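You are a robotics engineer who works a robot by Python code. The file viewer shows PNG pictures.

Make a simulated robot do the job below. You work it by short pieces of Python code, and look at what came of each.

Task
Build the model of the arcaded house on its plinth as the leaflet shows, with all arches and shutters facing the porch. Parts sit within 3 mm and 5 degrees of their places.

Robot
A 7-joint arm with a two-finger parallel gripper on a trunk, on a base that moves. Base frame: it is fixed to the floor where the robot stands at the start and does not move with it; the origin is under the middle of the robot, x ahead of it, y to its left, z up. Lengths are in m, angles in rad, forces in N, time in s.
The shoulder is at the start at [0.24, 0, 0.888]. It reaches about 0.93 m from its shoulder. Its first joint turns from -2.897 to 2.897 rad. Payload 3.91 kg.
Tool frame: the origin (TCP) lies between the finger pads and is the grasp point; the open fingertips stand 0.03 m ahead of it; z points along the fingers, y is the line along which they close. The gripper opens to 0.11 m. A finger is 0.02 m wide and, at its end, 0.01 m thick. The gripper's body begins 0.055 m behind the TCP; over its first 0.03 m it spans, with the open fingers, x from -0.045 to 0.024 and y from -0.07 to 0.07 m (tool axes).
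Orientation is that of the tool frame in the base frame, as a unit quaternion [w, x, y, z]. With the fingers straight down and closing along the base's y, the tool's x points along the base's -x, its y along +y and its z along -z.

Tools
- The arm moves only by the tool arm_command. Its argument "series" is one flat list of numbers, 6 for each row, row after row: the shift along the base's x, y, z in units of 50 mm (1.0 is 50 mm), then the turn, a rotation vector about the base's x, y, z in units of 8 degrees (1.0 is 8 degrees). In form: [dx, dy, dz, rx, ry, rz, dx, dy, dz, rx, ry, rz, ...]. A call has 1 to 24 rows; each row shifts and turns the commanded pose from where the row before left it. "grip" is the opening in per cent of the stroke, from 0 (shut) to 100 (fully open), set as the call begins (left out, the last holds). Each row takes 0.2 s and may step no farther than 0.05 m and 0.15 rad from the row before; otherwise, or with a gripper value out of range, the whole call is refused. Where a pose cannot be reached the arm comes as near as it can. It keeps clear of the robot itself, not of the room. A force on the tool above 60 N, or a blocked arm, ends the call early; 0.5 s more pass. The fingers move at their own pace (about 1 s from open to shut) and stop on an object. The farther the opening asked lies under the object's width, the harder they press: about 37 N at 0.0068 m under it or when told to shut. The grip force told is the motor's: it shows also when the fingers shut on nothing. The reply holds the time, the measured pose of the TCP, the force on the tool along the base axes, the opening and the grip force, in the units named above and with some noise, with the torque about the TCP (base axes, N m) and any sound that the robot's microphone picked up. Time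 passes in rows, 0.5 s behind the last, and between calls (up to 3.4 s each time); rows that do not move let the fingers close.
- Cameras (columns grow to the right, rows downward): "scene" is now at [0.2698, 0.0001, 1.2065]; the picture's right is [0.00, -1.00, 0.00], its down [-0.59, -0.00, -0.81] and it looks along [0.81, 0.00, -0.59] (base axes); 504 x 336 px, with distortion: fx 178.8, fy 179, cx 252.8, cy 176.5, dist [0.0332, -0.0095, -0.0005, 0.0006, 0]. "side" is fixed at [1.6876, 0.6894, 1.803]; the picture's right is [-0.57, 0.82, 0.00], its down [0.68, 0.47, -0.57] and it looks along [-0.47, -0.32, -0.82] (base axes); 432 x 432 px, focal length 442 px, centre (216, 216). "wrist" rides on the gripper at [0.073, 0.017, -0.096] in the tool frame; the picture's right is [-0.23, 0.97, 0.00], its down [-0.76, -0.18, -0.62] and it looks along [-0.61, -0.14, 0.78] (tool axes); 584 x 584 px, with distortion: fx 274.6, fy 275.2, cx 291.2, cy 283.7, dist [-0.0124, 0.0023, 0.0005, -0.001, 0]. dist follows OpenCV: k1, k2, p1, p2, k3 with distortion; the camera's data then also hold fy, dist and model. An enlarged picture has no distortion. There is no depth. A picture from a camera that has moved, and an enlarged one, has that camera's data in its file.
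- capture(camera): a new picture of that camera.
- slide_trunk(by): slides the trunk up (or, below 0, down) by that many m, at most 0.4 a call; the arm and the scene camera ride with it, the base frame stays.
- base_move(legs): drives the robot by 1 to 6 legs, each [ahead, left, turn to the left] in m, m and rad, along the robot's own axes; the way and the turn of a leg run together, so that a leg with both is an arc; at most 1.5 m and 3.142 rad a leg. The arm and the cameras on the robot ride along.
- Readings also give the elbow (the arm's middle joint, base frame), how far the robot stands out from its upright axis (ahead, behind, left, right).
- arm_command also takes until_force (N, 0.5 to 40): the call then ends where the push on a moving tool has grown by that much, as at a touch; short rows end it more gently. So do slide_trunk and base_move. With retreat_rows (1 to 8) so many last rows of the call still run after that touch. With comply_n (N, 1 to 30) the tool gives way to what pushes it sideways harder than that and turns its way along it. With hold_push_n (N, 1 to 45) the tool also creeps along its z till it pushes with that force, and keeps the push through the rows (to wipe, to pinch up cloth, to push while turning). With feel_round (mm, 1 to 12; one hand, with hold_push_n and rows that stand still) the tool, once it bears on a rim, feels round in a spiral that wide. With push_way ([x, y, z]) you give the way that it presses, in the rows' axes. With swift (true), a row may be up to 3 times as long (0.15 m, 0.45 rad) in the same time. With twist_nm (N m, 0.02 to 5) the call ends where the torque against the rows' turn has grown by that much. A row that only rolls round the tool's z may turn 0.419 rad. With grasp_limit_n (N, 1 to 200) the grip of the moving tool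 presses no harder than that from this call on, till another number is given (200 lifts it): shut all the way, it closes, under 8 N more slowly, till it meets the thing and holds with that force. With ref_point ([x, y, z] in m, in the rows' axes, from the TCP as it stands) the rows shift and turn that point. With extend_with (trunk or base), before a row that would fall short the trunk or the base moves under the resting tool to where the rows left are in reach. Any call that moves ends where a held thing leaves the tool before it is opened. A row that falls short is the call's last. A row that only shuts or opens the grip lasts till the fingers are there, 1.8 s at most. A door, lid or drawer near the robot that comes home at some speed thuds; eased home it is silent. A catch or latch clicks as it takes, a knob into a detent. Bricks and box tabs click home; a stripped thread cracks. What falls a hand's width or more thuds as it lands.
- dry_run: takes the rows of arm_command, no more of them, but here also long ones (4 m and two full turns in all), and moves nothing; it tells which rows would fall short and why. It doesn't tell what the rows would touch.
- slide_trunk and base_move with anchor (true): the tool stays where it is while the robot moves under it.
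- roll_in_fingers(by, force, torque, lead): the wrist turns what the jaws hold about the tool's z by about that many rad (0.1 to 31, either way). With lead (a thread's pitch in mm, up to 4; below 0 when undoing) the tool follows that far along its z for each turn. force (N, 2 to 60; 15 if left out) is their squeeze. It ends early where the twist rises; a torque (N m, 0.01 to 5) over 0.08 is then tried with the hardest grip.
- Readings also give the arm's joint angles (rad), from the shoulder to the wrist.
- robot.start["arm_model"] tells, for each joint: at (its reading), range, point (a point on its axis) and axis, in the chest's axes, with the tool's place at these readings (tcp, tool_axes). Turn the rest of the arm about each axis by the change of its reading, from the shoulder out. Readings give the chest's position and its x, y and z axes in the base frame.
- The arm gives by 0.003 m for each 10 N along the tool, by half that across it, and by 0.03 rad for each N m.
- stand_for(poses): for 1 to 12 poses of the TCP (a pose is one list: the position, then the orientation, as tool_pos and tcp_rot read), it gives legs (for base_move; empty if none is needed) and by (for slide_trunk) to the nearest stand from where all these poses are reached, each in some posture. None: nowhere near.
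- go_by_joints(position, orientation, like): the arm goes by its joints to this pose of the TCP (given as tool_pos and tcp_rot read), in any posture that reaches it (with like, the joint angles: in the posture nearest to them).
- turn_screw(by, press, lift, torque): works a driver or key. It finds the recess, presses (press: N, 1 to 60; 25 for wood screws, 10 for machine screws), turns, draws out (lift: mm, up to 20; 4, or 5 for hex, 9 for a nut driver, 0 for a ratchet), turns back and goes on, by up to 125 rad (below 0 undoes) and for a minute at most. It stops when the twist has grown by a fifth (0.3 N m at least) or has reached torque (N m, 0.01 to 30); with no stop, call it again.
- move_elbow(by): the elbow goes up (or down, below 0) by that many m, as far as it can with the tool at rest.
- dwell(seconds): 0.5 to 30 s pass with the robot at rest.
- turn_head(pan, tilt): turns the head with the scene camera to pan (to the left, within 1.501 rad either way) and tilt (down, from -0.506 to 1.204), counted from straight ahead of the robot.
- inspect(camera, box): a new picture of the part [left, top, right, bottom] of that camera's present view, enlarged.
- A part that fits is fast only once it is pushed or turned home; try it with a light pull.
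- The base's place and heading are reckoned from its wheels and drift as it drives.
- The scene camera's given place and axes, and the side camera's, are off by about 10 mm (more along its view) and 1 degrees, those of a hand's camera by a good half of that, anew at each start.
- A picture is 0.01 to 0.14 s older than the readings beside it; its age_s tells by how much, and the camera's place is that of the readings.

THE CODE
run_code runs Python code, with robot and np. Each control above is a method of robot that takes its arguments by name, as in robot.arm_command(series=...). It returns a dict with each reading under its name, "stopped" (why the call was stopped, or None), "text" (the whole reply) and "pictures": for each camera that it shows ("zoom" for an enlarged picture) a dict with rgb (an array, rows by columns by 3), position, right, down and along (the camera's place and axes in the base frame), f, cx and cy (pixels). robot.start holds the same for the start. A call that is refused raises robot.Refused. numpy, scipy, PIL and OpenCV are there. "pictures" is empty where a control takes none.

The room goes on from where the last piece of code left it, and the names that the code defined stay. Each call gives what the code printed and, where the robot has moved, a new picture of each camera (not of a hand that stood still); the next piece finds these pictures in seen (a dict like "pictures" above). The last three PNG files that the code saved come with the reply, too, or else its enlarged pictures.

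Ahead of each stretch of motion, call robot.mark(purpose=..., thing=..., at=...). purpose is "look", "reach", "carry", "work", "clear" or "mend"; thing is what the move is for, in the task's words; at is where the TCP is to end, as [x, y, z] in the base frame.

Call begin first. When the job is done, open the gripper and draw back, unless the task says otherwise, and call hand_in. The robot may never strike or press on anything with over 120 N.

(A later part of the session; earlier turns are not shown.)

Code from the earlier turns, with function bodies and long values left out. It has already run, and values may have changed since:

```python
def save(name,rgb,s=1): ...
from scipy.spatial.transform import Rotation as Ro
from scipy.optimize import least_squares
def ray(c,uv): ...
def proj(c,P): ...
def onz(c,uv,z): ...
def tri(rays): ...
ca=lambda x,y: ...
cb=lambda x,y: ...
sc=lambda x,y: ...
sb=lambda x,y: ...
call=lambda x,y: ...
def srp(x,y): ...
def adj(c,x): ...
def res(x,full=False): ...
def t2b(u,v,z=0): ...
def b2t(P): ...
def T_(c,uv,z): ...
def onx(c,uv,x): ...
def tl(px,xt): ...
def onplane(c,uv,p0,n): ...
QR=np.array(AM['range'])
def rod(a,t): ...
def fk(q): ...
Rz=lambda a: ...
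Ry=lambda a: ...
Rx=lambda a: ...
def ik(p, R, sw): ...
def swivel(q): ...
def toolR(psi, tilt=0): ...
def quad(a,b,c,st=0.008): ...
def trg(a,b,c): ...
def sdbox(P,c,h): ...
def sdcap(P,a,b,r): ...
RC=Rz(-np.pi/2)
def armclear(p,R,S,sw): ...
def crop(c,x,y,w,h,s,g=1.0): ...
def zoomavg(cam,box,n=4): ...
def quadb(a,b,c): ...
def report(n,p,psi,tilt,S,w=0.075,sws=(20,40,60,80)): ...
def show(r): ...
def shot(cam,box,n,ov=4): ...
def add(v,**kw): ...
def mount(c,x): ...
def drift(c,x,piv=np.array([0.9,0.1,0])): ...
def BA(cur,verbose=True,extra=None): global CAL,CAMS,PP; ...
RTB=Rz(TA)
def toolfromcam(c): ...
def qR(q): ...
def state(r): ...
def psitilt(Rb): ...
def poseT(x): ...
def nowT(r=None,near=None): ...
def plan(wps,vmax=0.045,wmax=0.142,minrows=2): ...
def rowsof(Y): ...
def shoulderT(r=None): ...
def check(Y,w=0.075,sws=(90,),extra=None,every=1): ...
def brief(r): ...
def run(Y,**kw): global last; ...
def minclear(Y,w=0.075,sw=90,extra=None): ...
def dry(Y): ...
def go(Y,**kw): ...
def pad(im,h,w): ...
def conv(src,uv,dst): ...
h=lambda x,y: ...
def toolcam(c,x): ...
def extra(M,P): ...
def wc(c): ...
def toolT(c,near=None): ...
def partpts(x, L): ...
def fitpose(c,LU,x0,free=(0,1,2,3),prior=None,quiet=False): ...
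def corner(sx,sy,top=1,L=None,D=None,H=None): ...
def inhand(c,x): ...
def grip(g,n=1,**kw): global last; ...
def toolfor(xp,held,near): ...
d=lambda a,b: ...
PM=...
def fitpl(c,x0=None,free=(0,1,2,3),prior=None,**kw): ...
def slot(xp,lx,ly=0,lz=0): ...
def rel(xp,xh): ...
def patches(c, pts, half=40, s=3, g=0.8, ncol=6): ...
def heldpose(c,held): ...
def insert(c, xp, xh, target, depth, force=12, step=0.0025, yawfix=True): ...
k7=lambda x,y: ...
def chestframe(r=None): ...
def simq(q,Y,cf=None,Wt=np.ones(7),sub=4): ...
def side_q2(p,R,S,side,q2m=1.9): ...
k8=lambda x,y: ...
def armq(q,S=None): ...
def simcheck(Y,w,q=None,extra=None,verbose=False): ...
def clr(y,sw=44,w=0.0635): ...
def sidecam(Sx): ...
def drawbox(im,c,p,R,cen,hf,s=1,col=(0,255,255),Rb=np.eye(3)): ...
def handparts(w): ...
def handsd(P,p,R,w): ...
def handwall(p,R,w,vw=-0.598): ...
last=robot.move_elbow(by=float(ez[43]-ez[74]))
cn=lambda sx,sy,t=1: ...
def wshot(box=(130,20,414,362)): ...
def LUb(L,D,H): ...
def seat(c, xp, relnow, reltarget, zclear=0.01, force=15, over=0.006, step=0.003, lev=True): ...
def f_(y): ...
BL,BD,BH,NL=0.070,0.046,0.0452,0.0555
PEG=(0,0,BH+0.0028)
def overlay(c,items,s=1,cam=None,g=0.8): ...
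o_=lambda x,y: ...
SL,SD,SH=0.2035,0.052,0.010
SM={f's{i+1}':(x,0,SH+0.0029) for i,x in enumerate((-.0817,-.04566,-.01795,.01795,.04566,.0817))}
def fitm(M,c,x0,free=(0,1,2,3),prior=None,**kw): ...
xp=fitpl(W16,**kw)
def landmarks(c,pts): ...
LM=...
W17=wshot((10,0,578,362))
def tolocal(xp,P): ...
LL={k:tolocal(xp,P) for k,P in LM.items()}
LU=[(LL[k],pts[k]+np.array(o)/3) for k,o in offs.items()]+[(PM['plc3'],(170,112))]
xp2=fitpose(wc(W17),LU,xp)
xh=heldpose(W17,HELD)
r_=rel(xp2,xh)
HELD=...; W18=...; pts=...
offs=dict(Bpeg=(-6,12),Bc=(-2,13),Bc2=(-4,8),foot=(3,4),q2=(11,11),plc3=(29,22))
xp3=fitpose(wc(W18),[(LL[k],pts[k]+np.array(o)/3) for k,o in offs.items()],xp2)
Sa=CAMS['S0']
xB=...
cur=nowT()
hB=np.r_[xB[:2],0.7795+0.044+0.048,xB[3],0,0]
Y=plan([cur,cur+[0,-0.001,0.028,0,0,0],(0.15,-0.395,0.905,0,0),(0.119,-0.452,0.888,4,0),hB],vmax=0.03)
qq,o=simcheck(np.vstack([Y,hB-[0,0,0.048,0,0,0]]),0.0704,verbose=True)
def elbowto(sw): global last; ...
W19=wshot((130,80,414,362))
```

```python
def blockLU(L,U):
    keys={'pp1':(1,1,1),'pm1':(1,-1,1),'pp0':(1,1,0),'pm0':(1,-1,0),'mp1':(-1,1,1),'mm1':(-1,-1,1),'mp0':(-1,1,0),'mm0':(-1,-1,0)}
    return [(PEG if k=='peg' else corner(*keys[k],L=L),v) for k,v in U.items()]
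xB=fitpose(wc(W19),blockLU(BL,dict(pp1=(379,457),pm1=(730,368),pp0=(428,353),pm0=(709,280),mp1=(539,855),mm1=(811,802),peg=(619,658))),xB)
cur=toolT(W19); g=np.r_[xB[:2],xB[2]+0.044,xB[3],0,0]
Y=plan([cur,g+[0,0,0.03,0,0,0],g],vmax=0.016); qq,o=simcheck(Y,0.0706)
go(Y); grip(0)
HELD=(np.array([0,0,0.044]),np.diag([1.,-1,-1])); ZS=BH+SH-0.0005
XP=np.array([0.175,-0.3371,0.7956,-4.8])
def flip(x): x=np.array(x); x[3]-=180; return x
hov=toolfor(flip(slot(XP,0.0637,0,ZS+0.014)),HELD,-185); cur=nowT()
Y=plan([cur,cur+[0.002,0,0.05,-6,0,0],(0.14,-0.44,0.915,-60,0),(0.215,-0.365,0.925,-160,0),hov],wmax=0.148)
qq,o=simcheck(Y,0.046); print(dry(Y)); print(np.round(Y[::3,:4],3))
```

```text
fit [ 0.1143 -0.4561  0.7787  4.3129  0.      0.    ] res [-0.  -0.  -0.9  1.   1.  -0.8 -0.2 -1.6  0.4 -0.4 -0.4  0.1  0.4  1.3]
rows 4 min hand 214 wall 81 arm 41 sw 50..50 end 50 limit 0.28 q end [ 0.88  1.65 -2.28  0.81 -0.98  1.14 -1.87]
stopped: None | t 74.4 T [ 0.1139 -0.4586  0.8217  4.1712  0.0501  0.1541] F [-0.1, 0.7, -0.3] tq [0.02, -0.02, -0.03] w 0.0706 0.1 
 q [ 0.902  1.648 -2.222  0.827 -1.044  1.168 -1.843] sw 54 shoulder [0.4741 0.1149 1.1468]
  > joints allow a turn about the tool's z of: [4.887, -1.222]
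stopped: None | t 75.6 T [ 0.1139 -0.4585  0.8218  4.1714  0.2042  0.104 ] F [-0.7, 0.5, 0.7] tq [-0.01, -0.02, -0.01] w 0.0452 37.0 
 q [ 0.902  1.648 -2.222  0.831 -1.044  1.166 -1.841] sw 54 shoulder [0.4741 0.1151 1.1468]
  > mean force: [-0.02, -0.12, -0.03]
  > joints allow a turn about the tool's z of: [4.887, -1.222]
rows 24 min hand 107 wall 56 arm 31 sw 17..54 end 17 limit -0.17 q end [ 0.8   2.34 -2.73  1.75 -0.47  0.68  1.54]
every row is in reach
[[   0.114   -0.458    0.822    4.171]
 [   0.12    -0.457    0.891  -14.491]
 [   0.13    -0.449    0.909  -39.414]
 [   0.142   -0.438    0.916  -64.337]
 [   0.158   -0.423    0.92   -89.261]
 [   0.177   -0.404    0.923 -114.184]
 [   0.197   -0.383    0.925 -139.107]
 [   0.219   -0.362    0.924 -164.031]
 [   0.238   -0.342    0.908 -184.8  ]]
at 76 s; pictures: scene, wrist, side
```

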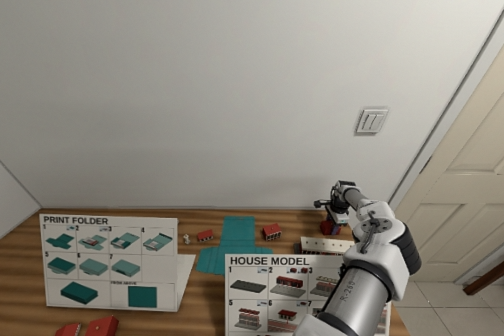

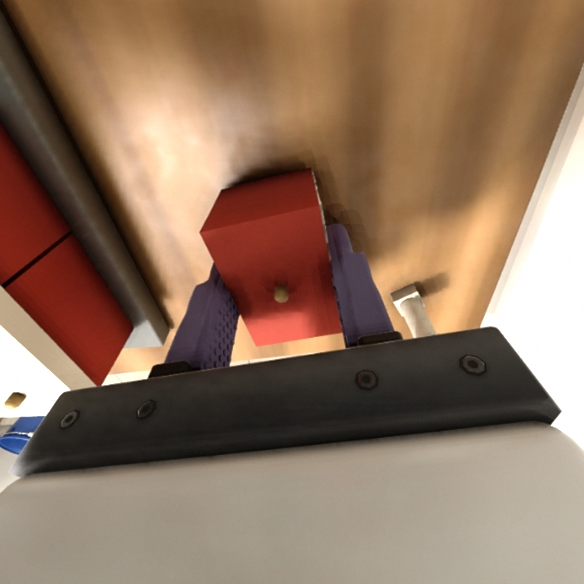

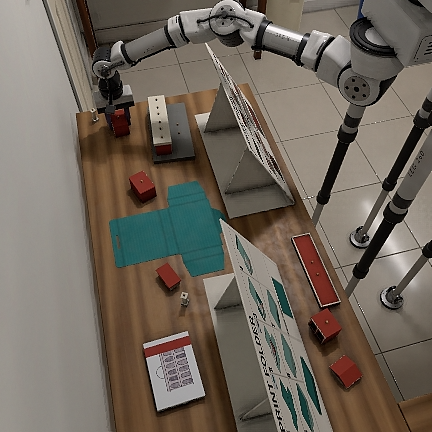

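```python
def simq(q,Y,cf=None,sub=4):
    cp,cR=cf or chestframe(); q=np.array(q,float); out=[q.copy()]
    p0,R0,_,_=fk(q); pa,Ra=poseT(Y[0]); off=p0-cR.T@(pa-cp)
    for a,b in zip(Y[:-1],Y[1:]):
        for k in range(1,sub+1):
            p,R=poseT(a+(b-a)*k/sub); p=cR.T@(p-cp)+off; R=cR.T@R
            for it in range(2):
                pc,Rc,P,A=fk(q); J=np.vstack([np.cross(A,pc-P).T,A.T])
                e=np.r_[p-pc,Ro.from_matrix(R@Rc.T).as_rotvec()]; Ji=J.T@np.linalg.inv(J@J.T+1e-6*np.eye(6))
                dq=Ji@e
                if it==0:
                    mg=np.array([.4,.29,.4,.25,.4,.3,.4]); g=np.maximum(QR[:,0]+mg-q,0)-np.maximum(q-QR[:,1]+mg,0)
                    dq+=0.4*(np.eye(7)-Ji@J)@g
                q=q+dq
        out.append(q.copy())
    return np.array(out)
qq,o=simcheck(Y,0.046)
robot.mark(purpose='carry',thing='first shutter block',at=poseT(hov-[0,0,0.014,0,0,0])[0].tolist())
go(Y)
W20=wshot((10,0,436,362)); save('w.png',W20['rgb'])
```

```text
rows 24 min hand 107 wall 56 arm 31 sw 50..58 end 58 limit 0.17 q end [ 1.26  1.94 -2.    1.75 -1.24  1.11  1.99]
stopped: None | t 80.9 T [  0.2395  -0.3412   0.9102 175.3482  -0.1676  -0.1939] F [0.6, 0.0, -1.8] tq [-0.02, 0.01, 0.02] w 0.0452 36.3 
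 q [ 1.274  1.918 -1.963  1.751 -1.269  1.147  2.002] sw 61 shoulder [0.4737 0.115  1.1446]
  > joints allow a turn about the tool's z of: [1.047, -5.061]
at 81 s; pictures: scene, wrist, side, w.png
```

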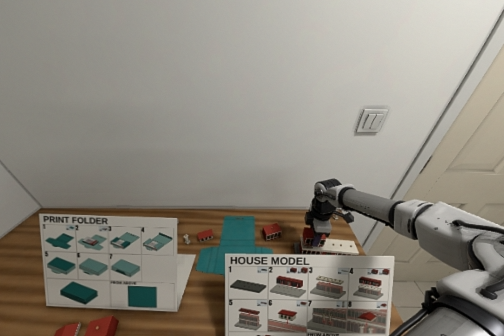

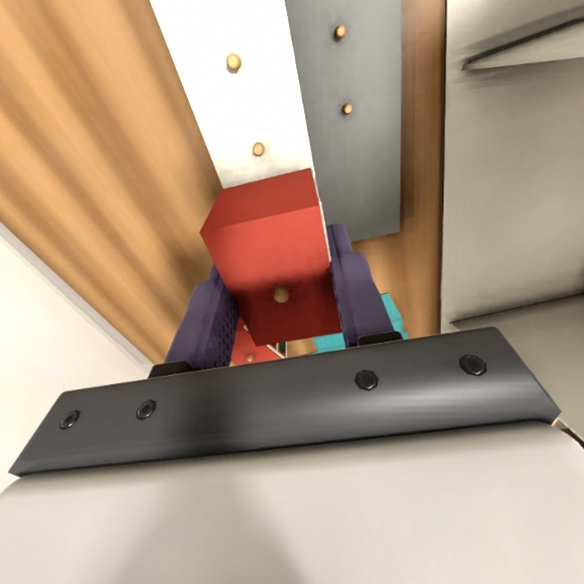

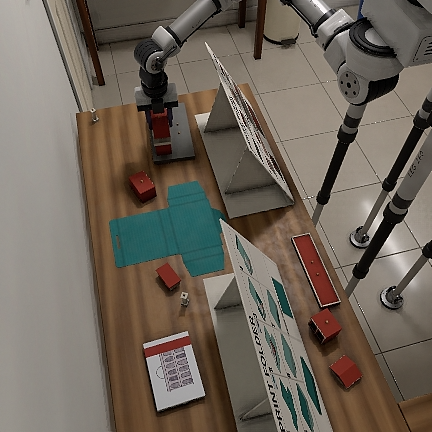

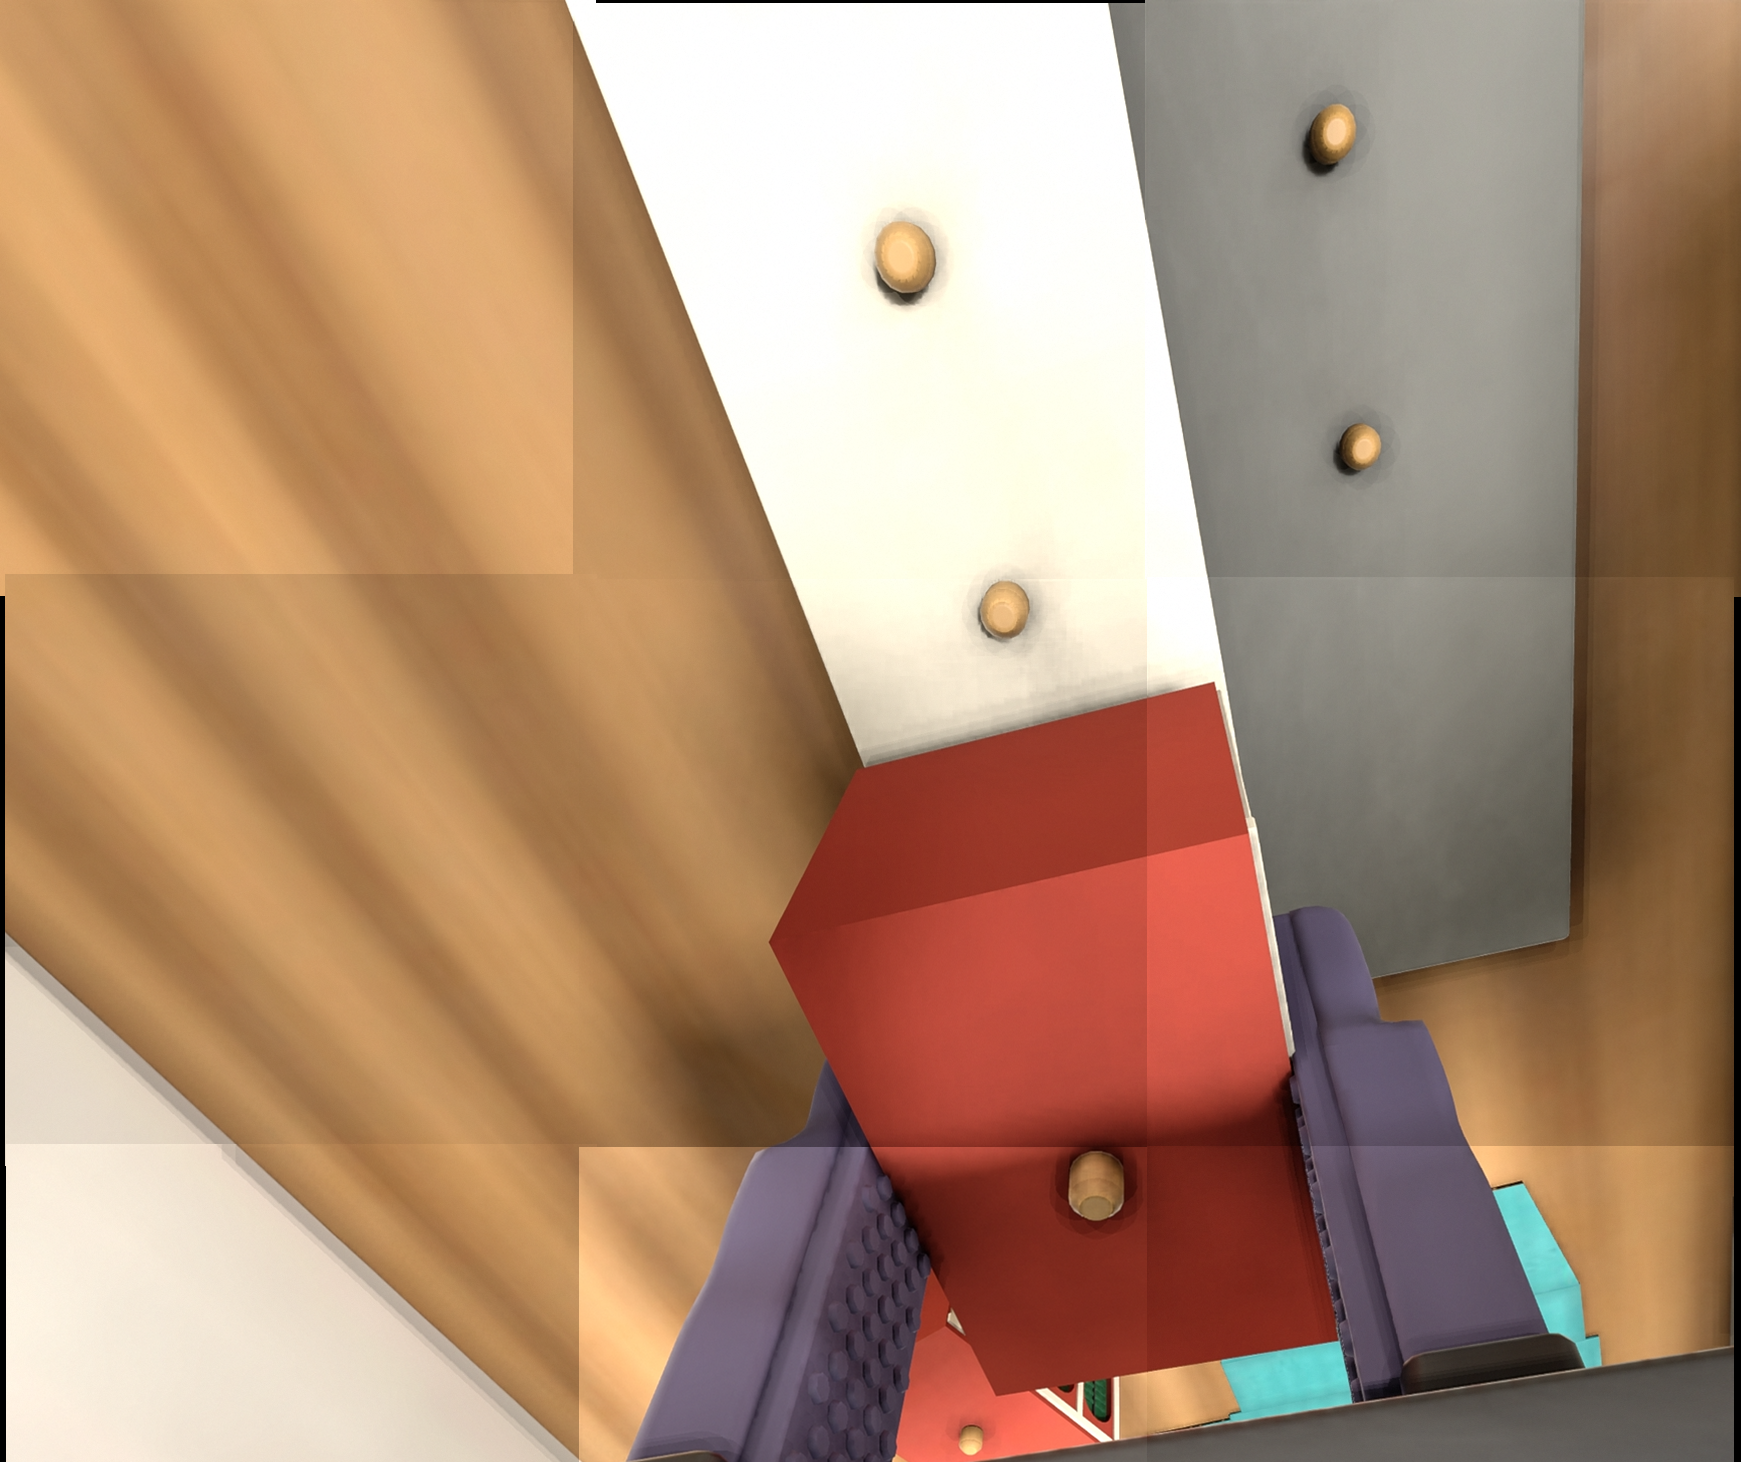

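```python
def fitpe(c,LU,EU,x0,free=(0,1,2,3),prior=None):
    x0=np.r_[x0,np.zeros(6-len(x0))]; free=list(free)
    def f(y):
        x=x0.copy();x[free]=y; r=[]
        for L,u in LU: r+=list(proj(c,partpts(x,L))[0]-u)
        for (a,b),us in EU:
            A,B=proj(c,partpts(x,[a,b])); t=(B-A)/np.linalg.norm(B-A)
            for u in us: r.append((u[0]-A[0])*t[1]-(u[1]-A[1])*t[0])
        if prior is not None: r+=list((x-x0)/np.array(prior))
        return np.array(r)
    s=least_squares(f,x0[free],x_scale=np.array([.001]*3+[1]*3)[free]); x=x0.copy();x[free]=s.x
    print('fit',x,'res',np.round(s.fun[:len(s.fun)-(6 if prior is not None else 0)],1)); return x
EB=((-.05,-SD/2,SH),(.05,-SD/2,SH)); EF=((-.05,SD/2,SH),(.05,SD/2,SH))
xs=fitpe(wc(W20),[(SM['s3'],(905,257)),(SM['s4'],(1004,609))],[(EB,[(568,5),(864,766)]),(EF,[(1109,4),(1222,680)])],slot(XP,0,0,BH))
xp=fitpl(W20,q1=(1333,133),q2=(1360,446),plc3=(1569,938)); print('slab rel plinth',rel(xp,xs))
UB=dict(pp0=(857,769),pm0=(1214,682),pp1=(769,942),pm1=(1248,833),mp1=(997,1396),peg=(1096,1185))
xh=fitpose(wc(W20),blockLU(BL,UB),heldpose(W20,HELD),free=range(6)); xh[3]-=180; xh[4:]*=-1; r_=rel(xs,xh); print(r_)
Cx=shot('scene',[282,215,366,271],(84,56)); save('cx.png',Cx['rgb'],2)
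```

```text
fit [ 0.1747 -0.3387  0.8398 -5.1267  0.      0.    ] res [ 0.2  0.1 -0.3 -0.1 -0.7  1.1  0.9 -1.3]
fit [ 0.1744 -0.338   0.7966 -4.8874  0.      0.    ] res [-0.2 -0.7  0.5  1.2 -0.3 -0.6]
slab rel plinth [ 0.3729 -0.6318 43.2171 -0.2392  0.      0.    ]
fit [  0.2385  -0.3427   0.8665 175.2727  -0.2456   0.0032] res [ 0.5  0.5 -0.7 -0.6  0.4 -0.5 -0.2 -0.5 -0.6 -0.8  0.4  1.9]
[63.8723  1.6363 26.6474  0.3994  0.2456 -0.0032]
at 81 s; pictures: cx.png
```

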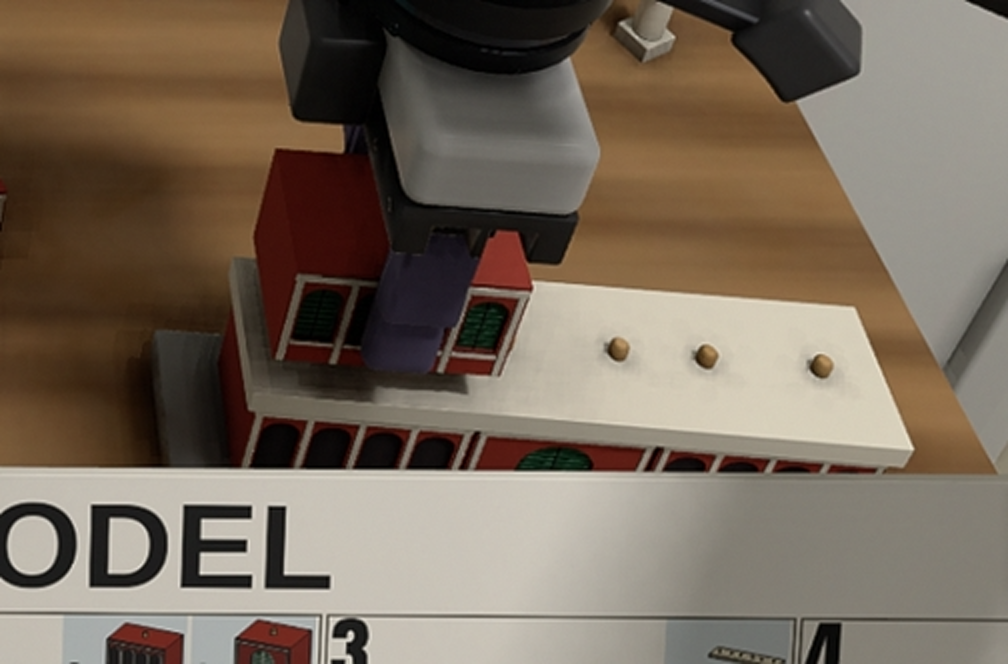

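```python
HELD=seat(W20,xs,r_,[63.75,0,SH*1e3],force=12,over=0.006)
W21=wshot((150,0,436,362)); save('w.png',W21['rgb'],0.7)
```

```text
stopped: stopped in row 9: the force on the tool changed by as much as was asked; the commanded pose now lies on the row's line, as far along as the tool got | t 83.5 T [  0.2372  -0.3434   0.8928 174.8367   0.0625   0.1495] F [0.1, -0.5, 0.4] tq [0.02, -0.04, -0.03] w 0.0452 36.9 
 q [ 1.265  1.894 -1.99   1.742 -1.292  1.119  2.012] sw 60 shoulder [0.4738 0.1152 1.1446]
  > joints allow a turn about the tool's z of: [1.047, -5.061]
  > stopped in row 9: the force on the tool changed by as much as was asked; the commanded pose now lies on the row's line, as far along as the tool got
rows 9 sank mm 17.4 expected 16.6
at 83 s; pictures: scene, wrist, side, w.png
```

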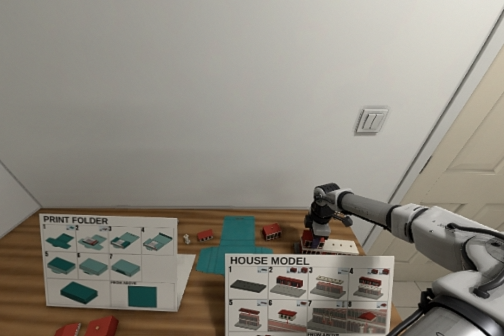

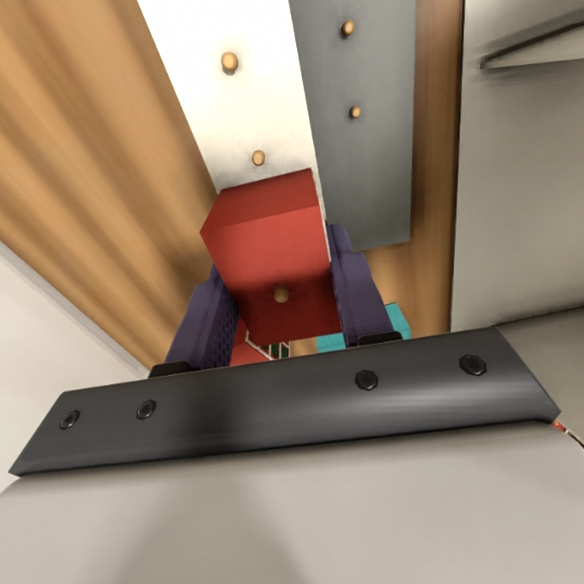

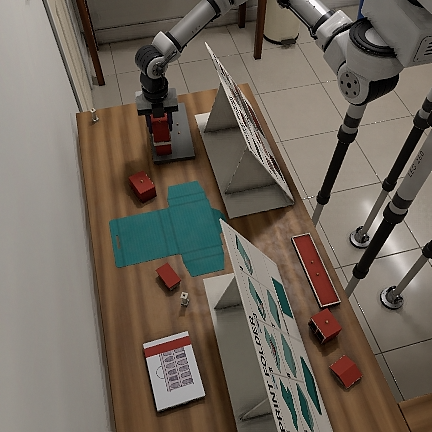

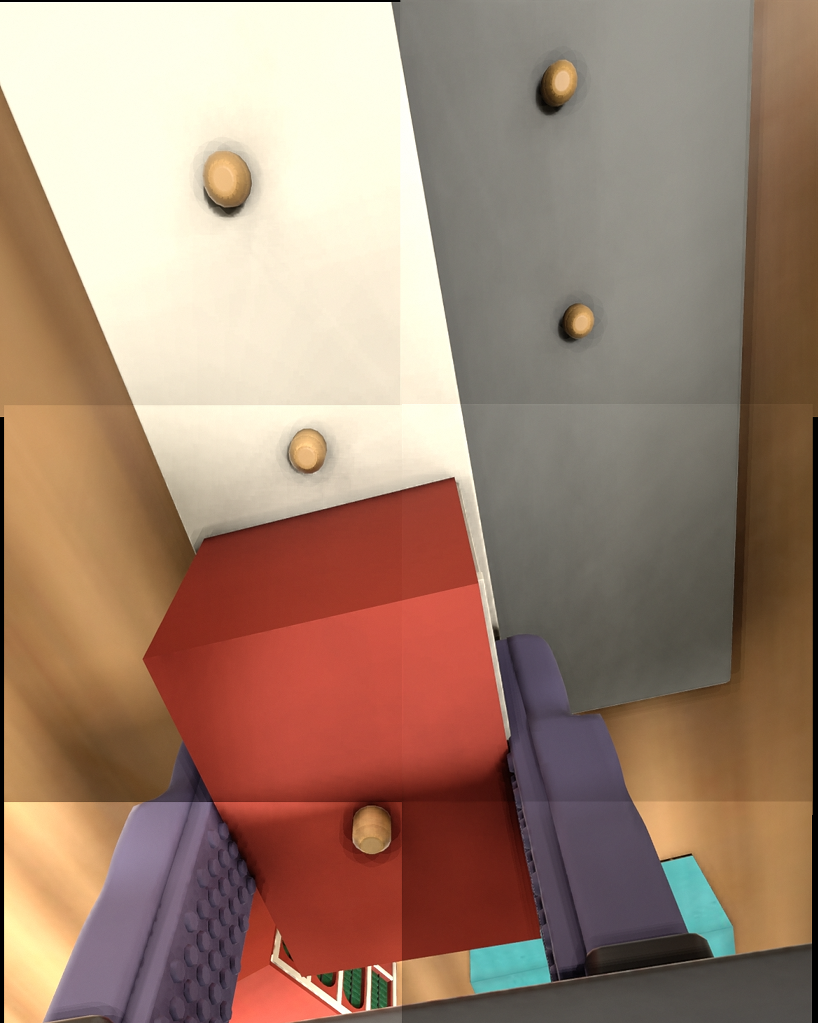

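```python
xs2=fitpe(wc(W21),[(SM['s3'],k7(227,179)),(SM['s4'],k7(307,451))],[(EB,[k7(0,87),k7(196,552)]),(EF,[k7(392,2),k7(470,460)])],xs)
print('seated rel',rel(xs2,heldpose(W21,HELD)))
xN=fitpose(Sa,[(corner(-1,1,L=NL),sc(631,566)),(corner(1,1,L=NL),sc(720,689)),(corner(1,-1,L=NL),sc(622,744)),(corner(-1,-1,L=NL),sc(535,624))],(0.895,-0.089,0.7795,13),free=(0,1,3))
cur=nowT(near=-185); hN=np.r_[xN[:2],0.7795+0.044+0.052,xN[3],0,0]
def toN(cur): return plan([cur,cur+[0.001,0,0.05,2,0,0],(0.42,-0.335,1.0,-135,0),(0.607,-0.235,1.03,-90,0),(0.72,-0.115,1.015,-48,0),(0.875,-0.083,0.935,2,0),hN],vmax=0.049,wmax=0.149)
Y=toN(cur)
qq,o=simcheck(np.vstack([Y,hN-[0,0,0.052,0,0,0]]),0.064,verbose=True); print(dry(Y))
```

```text
fit [ 0.1752 -0.3372  0.8412 -4.963   0.      0.    ] res [ 0.3  0.   1.3 -0.6 -0.5  1.9  0.9 -0.5]
seated rel [63.5933 -0.4602  9.7651 -0.2854 -0.0212 -0.291 ]
fit [ 0.8949 -0.0888  0.7795 14.3782  0.      0.    ] res [-0.1  0.5  0.6 -0.9  0.3  2.5 -0.9 -2.2]
[   0.237   -0.343    0.893 -185.163    0.062] [111.7 193.9  71.4  60.4   0.3] [ 1.26  1.89 -1.99  1.74 -1.29  1.12  2.01]
[   0.238   -0.343    0.927 -184.209    0.062] [105.6 194.2  95.   61.5   0.2] [ 1.29  1.93 -1.93  1.75 -1.25  1.18  1.99]
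[   0.253   -0.343    0.962 -177.433    0.056] [105.1 195.1 119.2  63.9   0.2] [ 1.31  1.95 -1.83  1.78 -1.24  1.25  1.9 ]
[   0.284   -0.342    0.975 -168.907    0.041] [101.8 193.6 126.4  66.7   0.2] [ 1.3   1.93 -1.77  1.83 -1.26  1.3   1.84]
[   0.317   -0.341    0.982 -160.381    0.027] [ 99.6 193.7 130.5  69.    0.2] [ 1.27  1.92 -1.72  1.87 -1.27  1.33  1.78]
[   0.352   -0.339    0.988 -151.854    0.014] [ 98.4 195.5 133.9  70.8   0.3] [ 1.23  1.9  -1.68  1.91 -1.29  1.36  1.73]
[   0.387   -0.337    0.994 -143.328    0.004] [ 98.3 198.6 137.5  72.2   0.3] [ 1.18  1.89 -1.65  1.95 -1.29  1.38  1.67]
[   0.421   -0.335    1.    -134.802    0.   ] [ 99.4 197.1 139.5  73.3   0.3] [ 1.12  1.89 -1.62  1.97 -1.3   1.41  1.61]
[   0.456   -0.327    1.008 -126.275    0.   ] [ 96.8 195.1 142.5  74.1   0.3] [ 1.07  1.89 -1.59  2.   -1.29  1.42  1.55]
[   0.494   -0.31     1.015 -117.749    0.   ] [ 87.5 202.6 146.4  74.8   0.3] [ 1.02  1.89 -1.55  2.06 -1.28  1.44  1.52]
[   0.532   -0.288    1.022 -109.223    0.   ] [ 69.8 216.9 150.1  75.5   0.3] [ 0.96  1.89 -1.52  2.11 -1.27  1.45  1.49]
[   0.568   -0.264    1.027 -100.696    0.   ] [ 56.6 235.1 148.8  76.1   0.3] [ 0.89  1.89 -1.48  2.16 -1.26  1.47  1.47]
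[  0.6    -0.241   1.03  -92.17    0.   ] [ 51.7 254.5 142.7  76.5   0.3] [ 0.82  1.88 -1.46  2.21 -1.25  1.47  1.44]
[  0.627  -0.217   1.03  -83.644   0.   ] [ 46.6 275.6 137.   76.9   0.3] [ 0.75  1.88 -1.45  2.24 -1.25  1.48  1.4 ]
[  0.65   -0.189   1.028 -75.117   0.   ] [ 61.1 303.5 132.7  77.    0.3] [ 0.68  1.87 -1.43  2.29 -1.25  1.47  1.37]
[  0.672  -0.159   1.025 -66.591   0.   ] [ 79.1 334.  128.8  77.    0.2] [ 0.6   1.87 -1.43  2.33 -1.25  1.46  1.34]
[  0.693  -0.134   1.021 -58.065   0.   ] [ 89.8 362.5 124.5  76.9   0.2] [ 0.51  1.87 -1.43  2.35 -1.26  1.46  1.3 ]
[  0.716  -0.117   1.016 -49.538   0.   ] [ 92.1 384.6 119.5  77.1   0.2] [ 0.42  1.86 -1.44  2.35 -1.28  1.46  1.23]
[  0.741  -0.108   1.01  -41.012   0.   ] [ 93.9 400.2 113.6  77.5   0.3] [ 0.32  1.85 -1.47  2.31 -1.3   1.46  1.14]
[  0.77   -0.1     1.001 -32.486   0.   ] [ 94.3 416.3 107.   78.    0.3] [ 0.22  1.83 -1.51  2.26 -1.33  1.46  1.04]
[  0.8    -0.093   0.99  -23.959   0.   ] [ 92.9 432.6  99.5  78.6   0.4] [ 0.12  1.81 -1.55  2.2  -1.36  1.45  0.92]
[  0.828  -0.088   0.975 -15.433   0.   ] [ 89.6 447.   91.   79.2   0.4] [ 0.03  1.78 -1.59  2.13 -1.4   1.45  0.8 ]
[ 0.854 -0.084  0.957 -6.906  0.   ] [ 83.9 452.2  81.5  79.8   0.4] [-0.05  1.74 -1.63  2.07 -1.44  1.44  0.66]
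[ 0.874 -0.083  0.936  1.62   0.   ] [ 75.1 455.3  70.9  80.3   0.5] [-0.11  1.71 -1.67  2.01 -1.49  1.42  0.51]
[ 0.889 -0.086  0.899 10.146  0.   ] [ 53.5 449.7  54.4  80.7   0.5] [-0.15  1.66 -1.74  1.95 -1.55  1.39  0.35]
[ 0.895 -0.089  0.876 14.378  0.   ] [ 39.2 446.1  44.7  80.7   0.5] [-0.17  1.62 -1.78  1.92 -1.59  1.36  0.27]
[ 0.895 -0.089  0.824 14.378  0.   ] [ 13.4 446.1  23.3  80.7   0.6] [-0.19  1.55 -1.86  1.88 -1.68  1.3   0.27]
rows 26 min hand 13 wall 194 arm 23 sw 60..81 end 81 limit 0.21 q end [-0.19  1.55 -1.86  1.88 -1.68  1.3   0.27]
every row is in reach
at 83 s; pictures: scene, wrist, side
```

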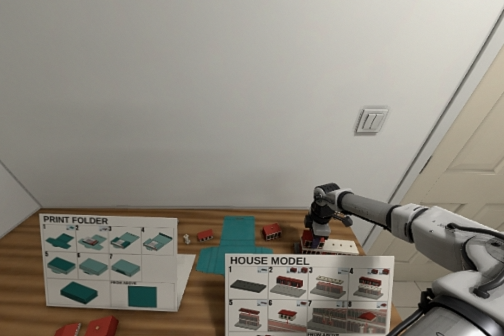

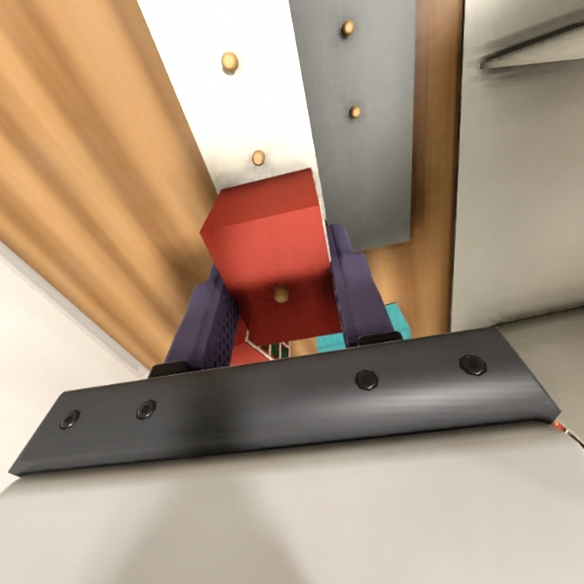

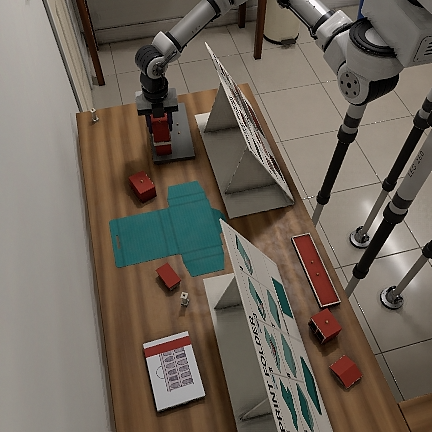

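```python
robot.mark(purpose='clear',thing='first shutter block',at=poseT(nowT()+[0,0,0.05,0,0,0])[0].tolist())
grip(58)
cur=nowT(near=-185); hN=np.r_[xN[0]-0.003,xN[1]+0.003,0.7795+0.044+0.066,10,0,0]
Y=plan([cur,cur+[0.001,0,0.05,3,0,0],(0.42,-0.335,1.0,-135,0),(0.607,-0.235,1.03,-90,0),(0.72,-0.115,1.015,-48,0),(0.865,-0.083,0.94,-1,0),hN],vmax=0.0495,wmax=0.1495)
qq,o=simcheck(Y,0.064)
robot.mark(purpose='reach',thing='narrow shutter block',at=t2b(xN[0],xN[1],0.8235).tolist())
go(Y)
W22=wshot((130,80,414,362)); save('w.png',W22['rgb']); print(armq(np.array(last['joint angles'])))
```

```text
stopped: None | t 84.0 T [  0.2386  -0.3436   0.8927 174.8367   0.0625   0.1495] F [0.4, 0.2, -0.2] tq [-0.02, 0.02, -0.02] w 0.0634 0.1 
 q [ 1.265  1.892 -1.991  1.742 -1.293  1.119  2.012] sw 60 shoulder [0.4737 0.115  1.1446]
  > mean force: [-0.14, -0.35, 0.33]
  > joints allow a turn about the tool's z of: [1.047, -5.061]
rows 25 min hand 46 wall 193 arm 51 sw 60..81 end 81 limit 0.21 q end [-0.16  1.64 -1.76  1.94 -1.57  1.37  0.36]
stopped: None | t 90.1 T [ 0.8908 -0.0853  0.8881 10.2706  0.0991  0.0574] F [0.4, -0.1, -0.4] tq [0.01, -0.01, -0.01] w 0.0634 0.1 
 q [-0.162  1.66  -1.768  1.941 -1.559  1.358  0.354] sw 79 shoulder [0.4739 0.1149 1.1446]
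  > joints allow a turn about the tool's z of: [2.618, -3.316]
0.055049179091302206
at 90 s; pictures: scene, wrist, side, w.png
```

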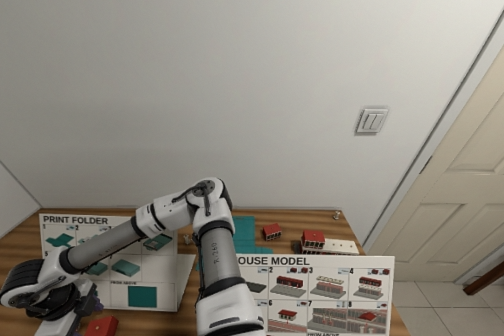

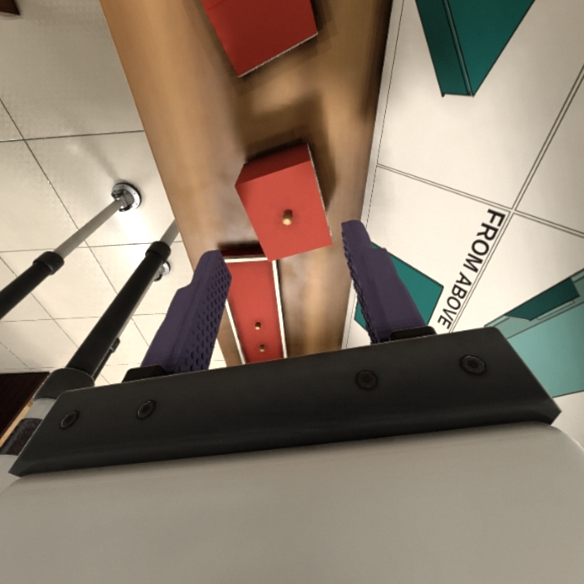

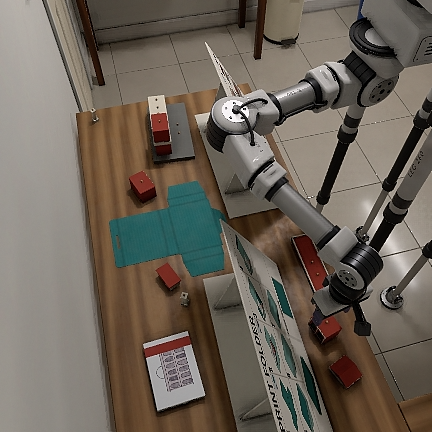

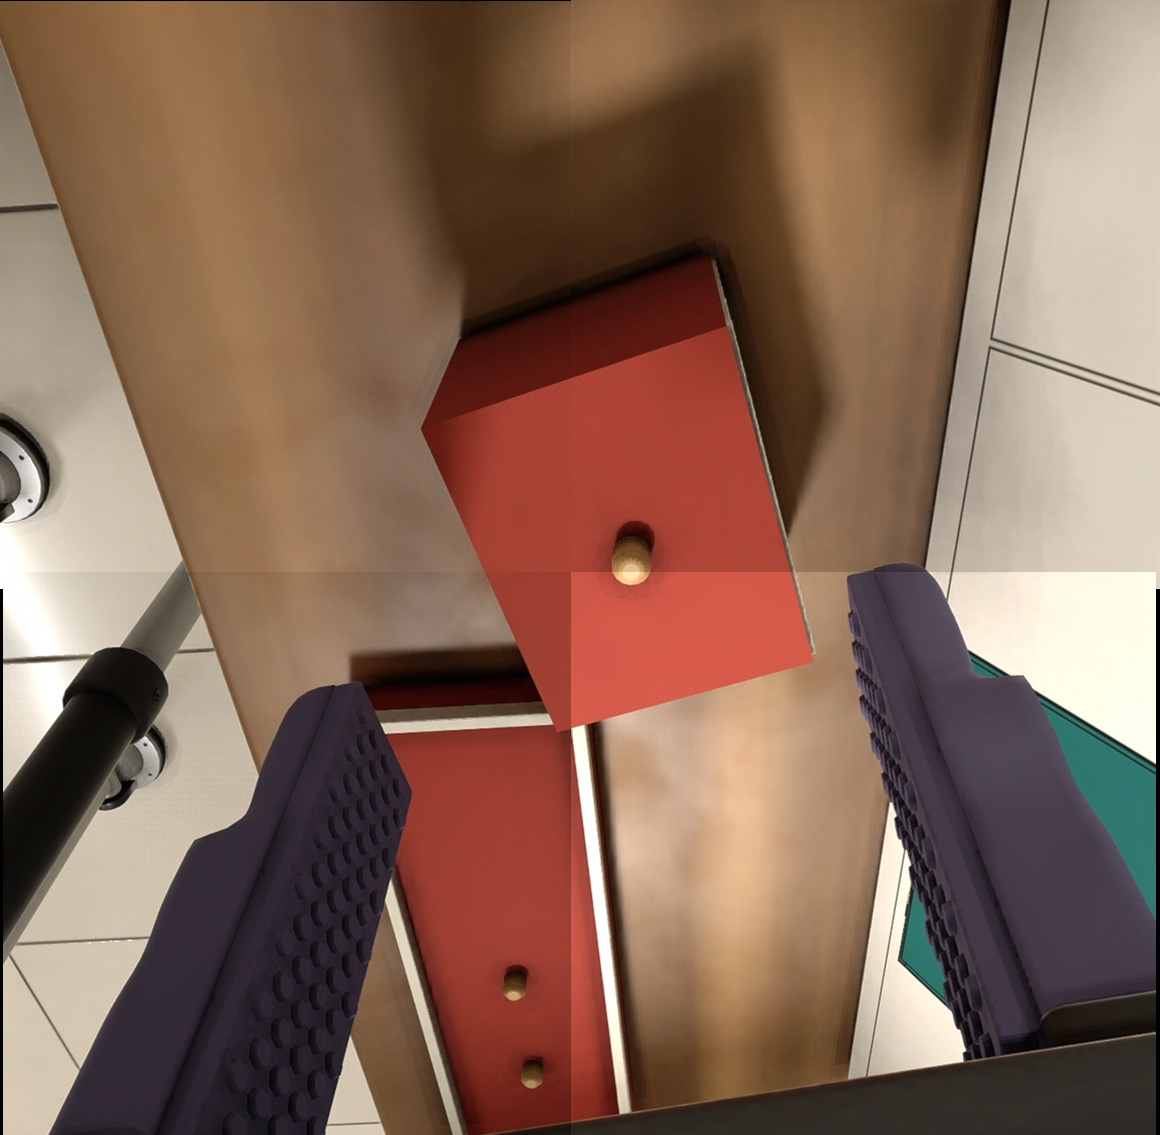

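```python
xN=fitpose(wc(W22),blockLU(NL,dict(pp1=(421,428),pm1=(726,326),pp0=(460,339),pm0=(711,254),mp1=(557,732),mm1=(813,661),peg=(631,561))),xN)
print('leaflet foot line',[b2t(onz(wc(W22),p,xN[2]+0.002)) for p in [(1008,5),(927,560),(848,1078)]])
cur=toolT(W22); g=np.r_[xN[:2],xN[2]+0.045,xN[3],0,0]
Y=plan([cur,g+[0,0,0.04,0,0,0],g],vmax=0.018); qq,o=simcheck(Y,0.0634)
if o[:,:3].min()>10:
    go(Y); grip(0)
    HELD=(np.array([0,0,0.045]),np.diag([1.,-1,-1])); XS=np.array([0.175,-0.3375,0.8408,-4.95])
    hov=toolfor(flip(slot(XS,-0.007,0,SH+0.016)),HELD,-185); cur=nowT()
    Y=plan([cur,cur+[-0.003,0.002,0.05,-2,0,0],(0.85,-0.083,0.95,-10,0),(0.72,-0.115,1.03,-50,0),(0.607,-0.235,1.045,-88,0),(0.42,-0.335,1.015,-130,0),(0.2,-0.339,0.965,-176,0),hov+[-0.002,0,0.034,0,0,0],hov],vmax=0.0495,wmax=0.1495)
    qq,o=simcheck(Y,0.046); print(dry(Y)); print(np.round(Y[-8:,:4],3))
```

```text
fit [ 0.8945 -0.0877  0.779  14.3291  0.      0.    ] res [-0.   1.4  1.5  1.  -0.2  0.2 -1.  -1.9 -1.  -1.4 -0.  -0.3  0.2  0.5]
leaflet foot line [array([ 0.9583, -0.1481,  0.781 ]), array([ 0.8691, -0.1453,  0.781 ]), array([ 0.7039, -0.139 ,  0.781 ])]
rows 5 min hand 15 wall 447 arm 28 sw 79..80 end 80 limit 0.50 q end [-0.19  1.57 -1.87  1.88 -1.66  1.28  0.28]
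stopped: None | t 91.4 T [ 0.8952 -0.0875  0.8247 14.1804  0.2186 -0.1336] F [0.0, 0.0, 0.5] tq [-0.03, 0.0, 0.02] w 0.0634 0.1 
 q [-0.194  1.576 -1.874  1.883 -1.663  1.283  0.281] sw 79 shoulder [0.4738 0.115  1.1447]
  > joints allow a turn about the tool's z of: [2.793, -3.142]
stopped: None | t 92.7 T [ 0.895  -0.0875  0.8251 14.1804  0.2186 -0.1336] F [1.4, 0.2, 1.1] tq [0.0, 0.01, -0.01] w 0.0452 37.1 
 q [-0.194  1.576 -1.873  1.883 -1.662  1.283  0.281] sw 79 shoulder [0.4738 0.115  1.1446]
  > mean force: [0.19, -0.11, -0.01]
  > joints allow a turn about the tool's z of: [2.793, -3.142]
rows 26 min hand 23 wall 189 arm 30 sw 76..79 end 77 limit 0.23 q end [ 1.4   1.71 -1.77  1.62 -1.44  1.37  1.87]
every row is in reach
[[   0.39    -0.336    1.01  -136.33 ]
 [   0.348   -0.337    1.002 -144.776]
 [   0.306   -0.338    0.994 -153.222]
 [   0.265   -0.339    0.984 -161.668]
 [   0.225   -0.339    0.974 -170.115]
 [   0.19    -0.339    0.962 -178.56 ]
 [   0.166   -0.337    0.936 -184.95 ]
 [   0.168   -0.337    0.912 -184.95 ]]
at 93 s; pictures: scene, wrist, side
```

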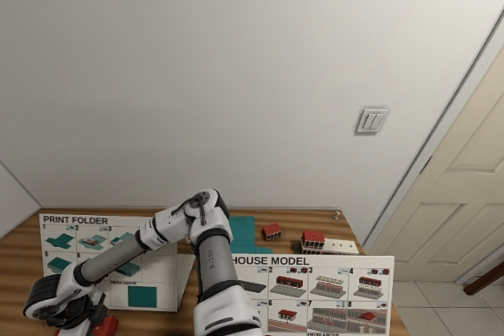

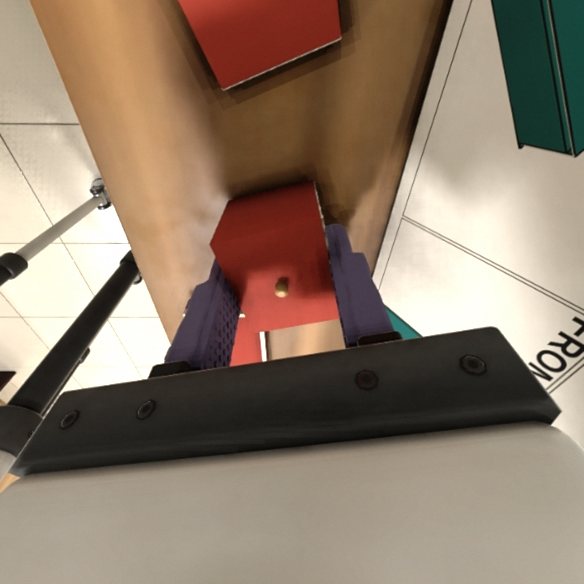

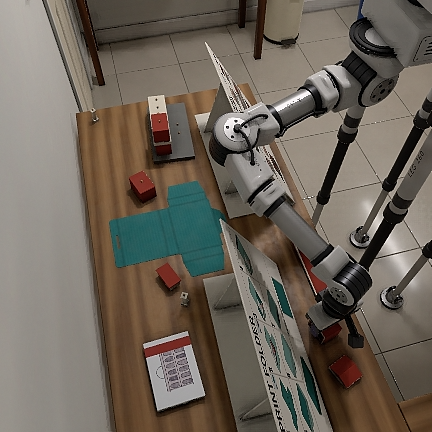

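```python
hov=toolfor(flip(slot(XS,-0.008,0,SH+0.016)),HELD,-185); top=hov+[0,0,0.047,0,0,0]
Y=plan([cur,cur+[-0.003,0.002,0.05,-3,0,0],(0.85,-0.083,0.95,-12,0),(0.72,-0.115,1.03,-52,0),(0.607,-0.235,1.045,-90,0),(0.42,-0.335,1.015,-133,0),top],vmax=0.0495,wmax=0.1495)
Y2=plan([top,hov],vmax=0.022)
qq,o=simcheck(np.vstack([Y,Y2[1:],hov+[0.008,0,-0.016,0,0,0]]),0.046); print(len(Y)-1,np.round(o[-3:],0),np.round(Y[-4:,:4],3))
robot.mark(purpose='carry',thing='narrow shutter block',at=poseT(hov+[0.008,0,-0.016,0,0,0])[0].tolist())
if o[:,:3].min()>15 and dry(Y)=='every row is in reach':
    run(np.vstack([Y,Y2[1:]]))
    W23=wshot((150,0,436,362)); save('w.png',W23['rgb'])
```

```text
rows 29 min hand 23 wall 192 arm 30 sw 76..79 end 77 limit 0.23 q end [ 1.39  1.69 -1.79  1.64 -1.47  1.34  1.89]
25 [[ 99. 200.  61.  77.   0.]
 [101. 200.  53.  77.   0.]
 [105. 200.  40.  77.   0.]] [[   0.274   -0.337    0.985 -163.753]
 [   0.232   -0.337    0.975 -172.232]
 [   0.189   -0.337    0.964 -180.711]
 [   0.167   -0.337    0.959 -184.95 ]]
stopped: None | t 99.3 T [  0.1682  -0.3368   0.9127 175.3472  -0.3438   0.2294] F [0.4, -1.0, -1.2] tq [0.03, 0.0, 0.01] w 0.0452 37.2 
 q [ 1.388  1.737 -1.822  1.625 -1.417  1.312  1.857] sw 73 shoulder [0.4738 0.1144 1.1521]
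  > joints allow a turn about the tool's z of: [1.396, -4.887]
at 99 s; pictures: scene, wrist, side, w.png
```

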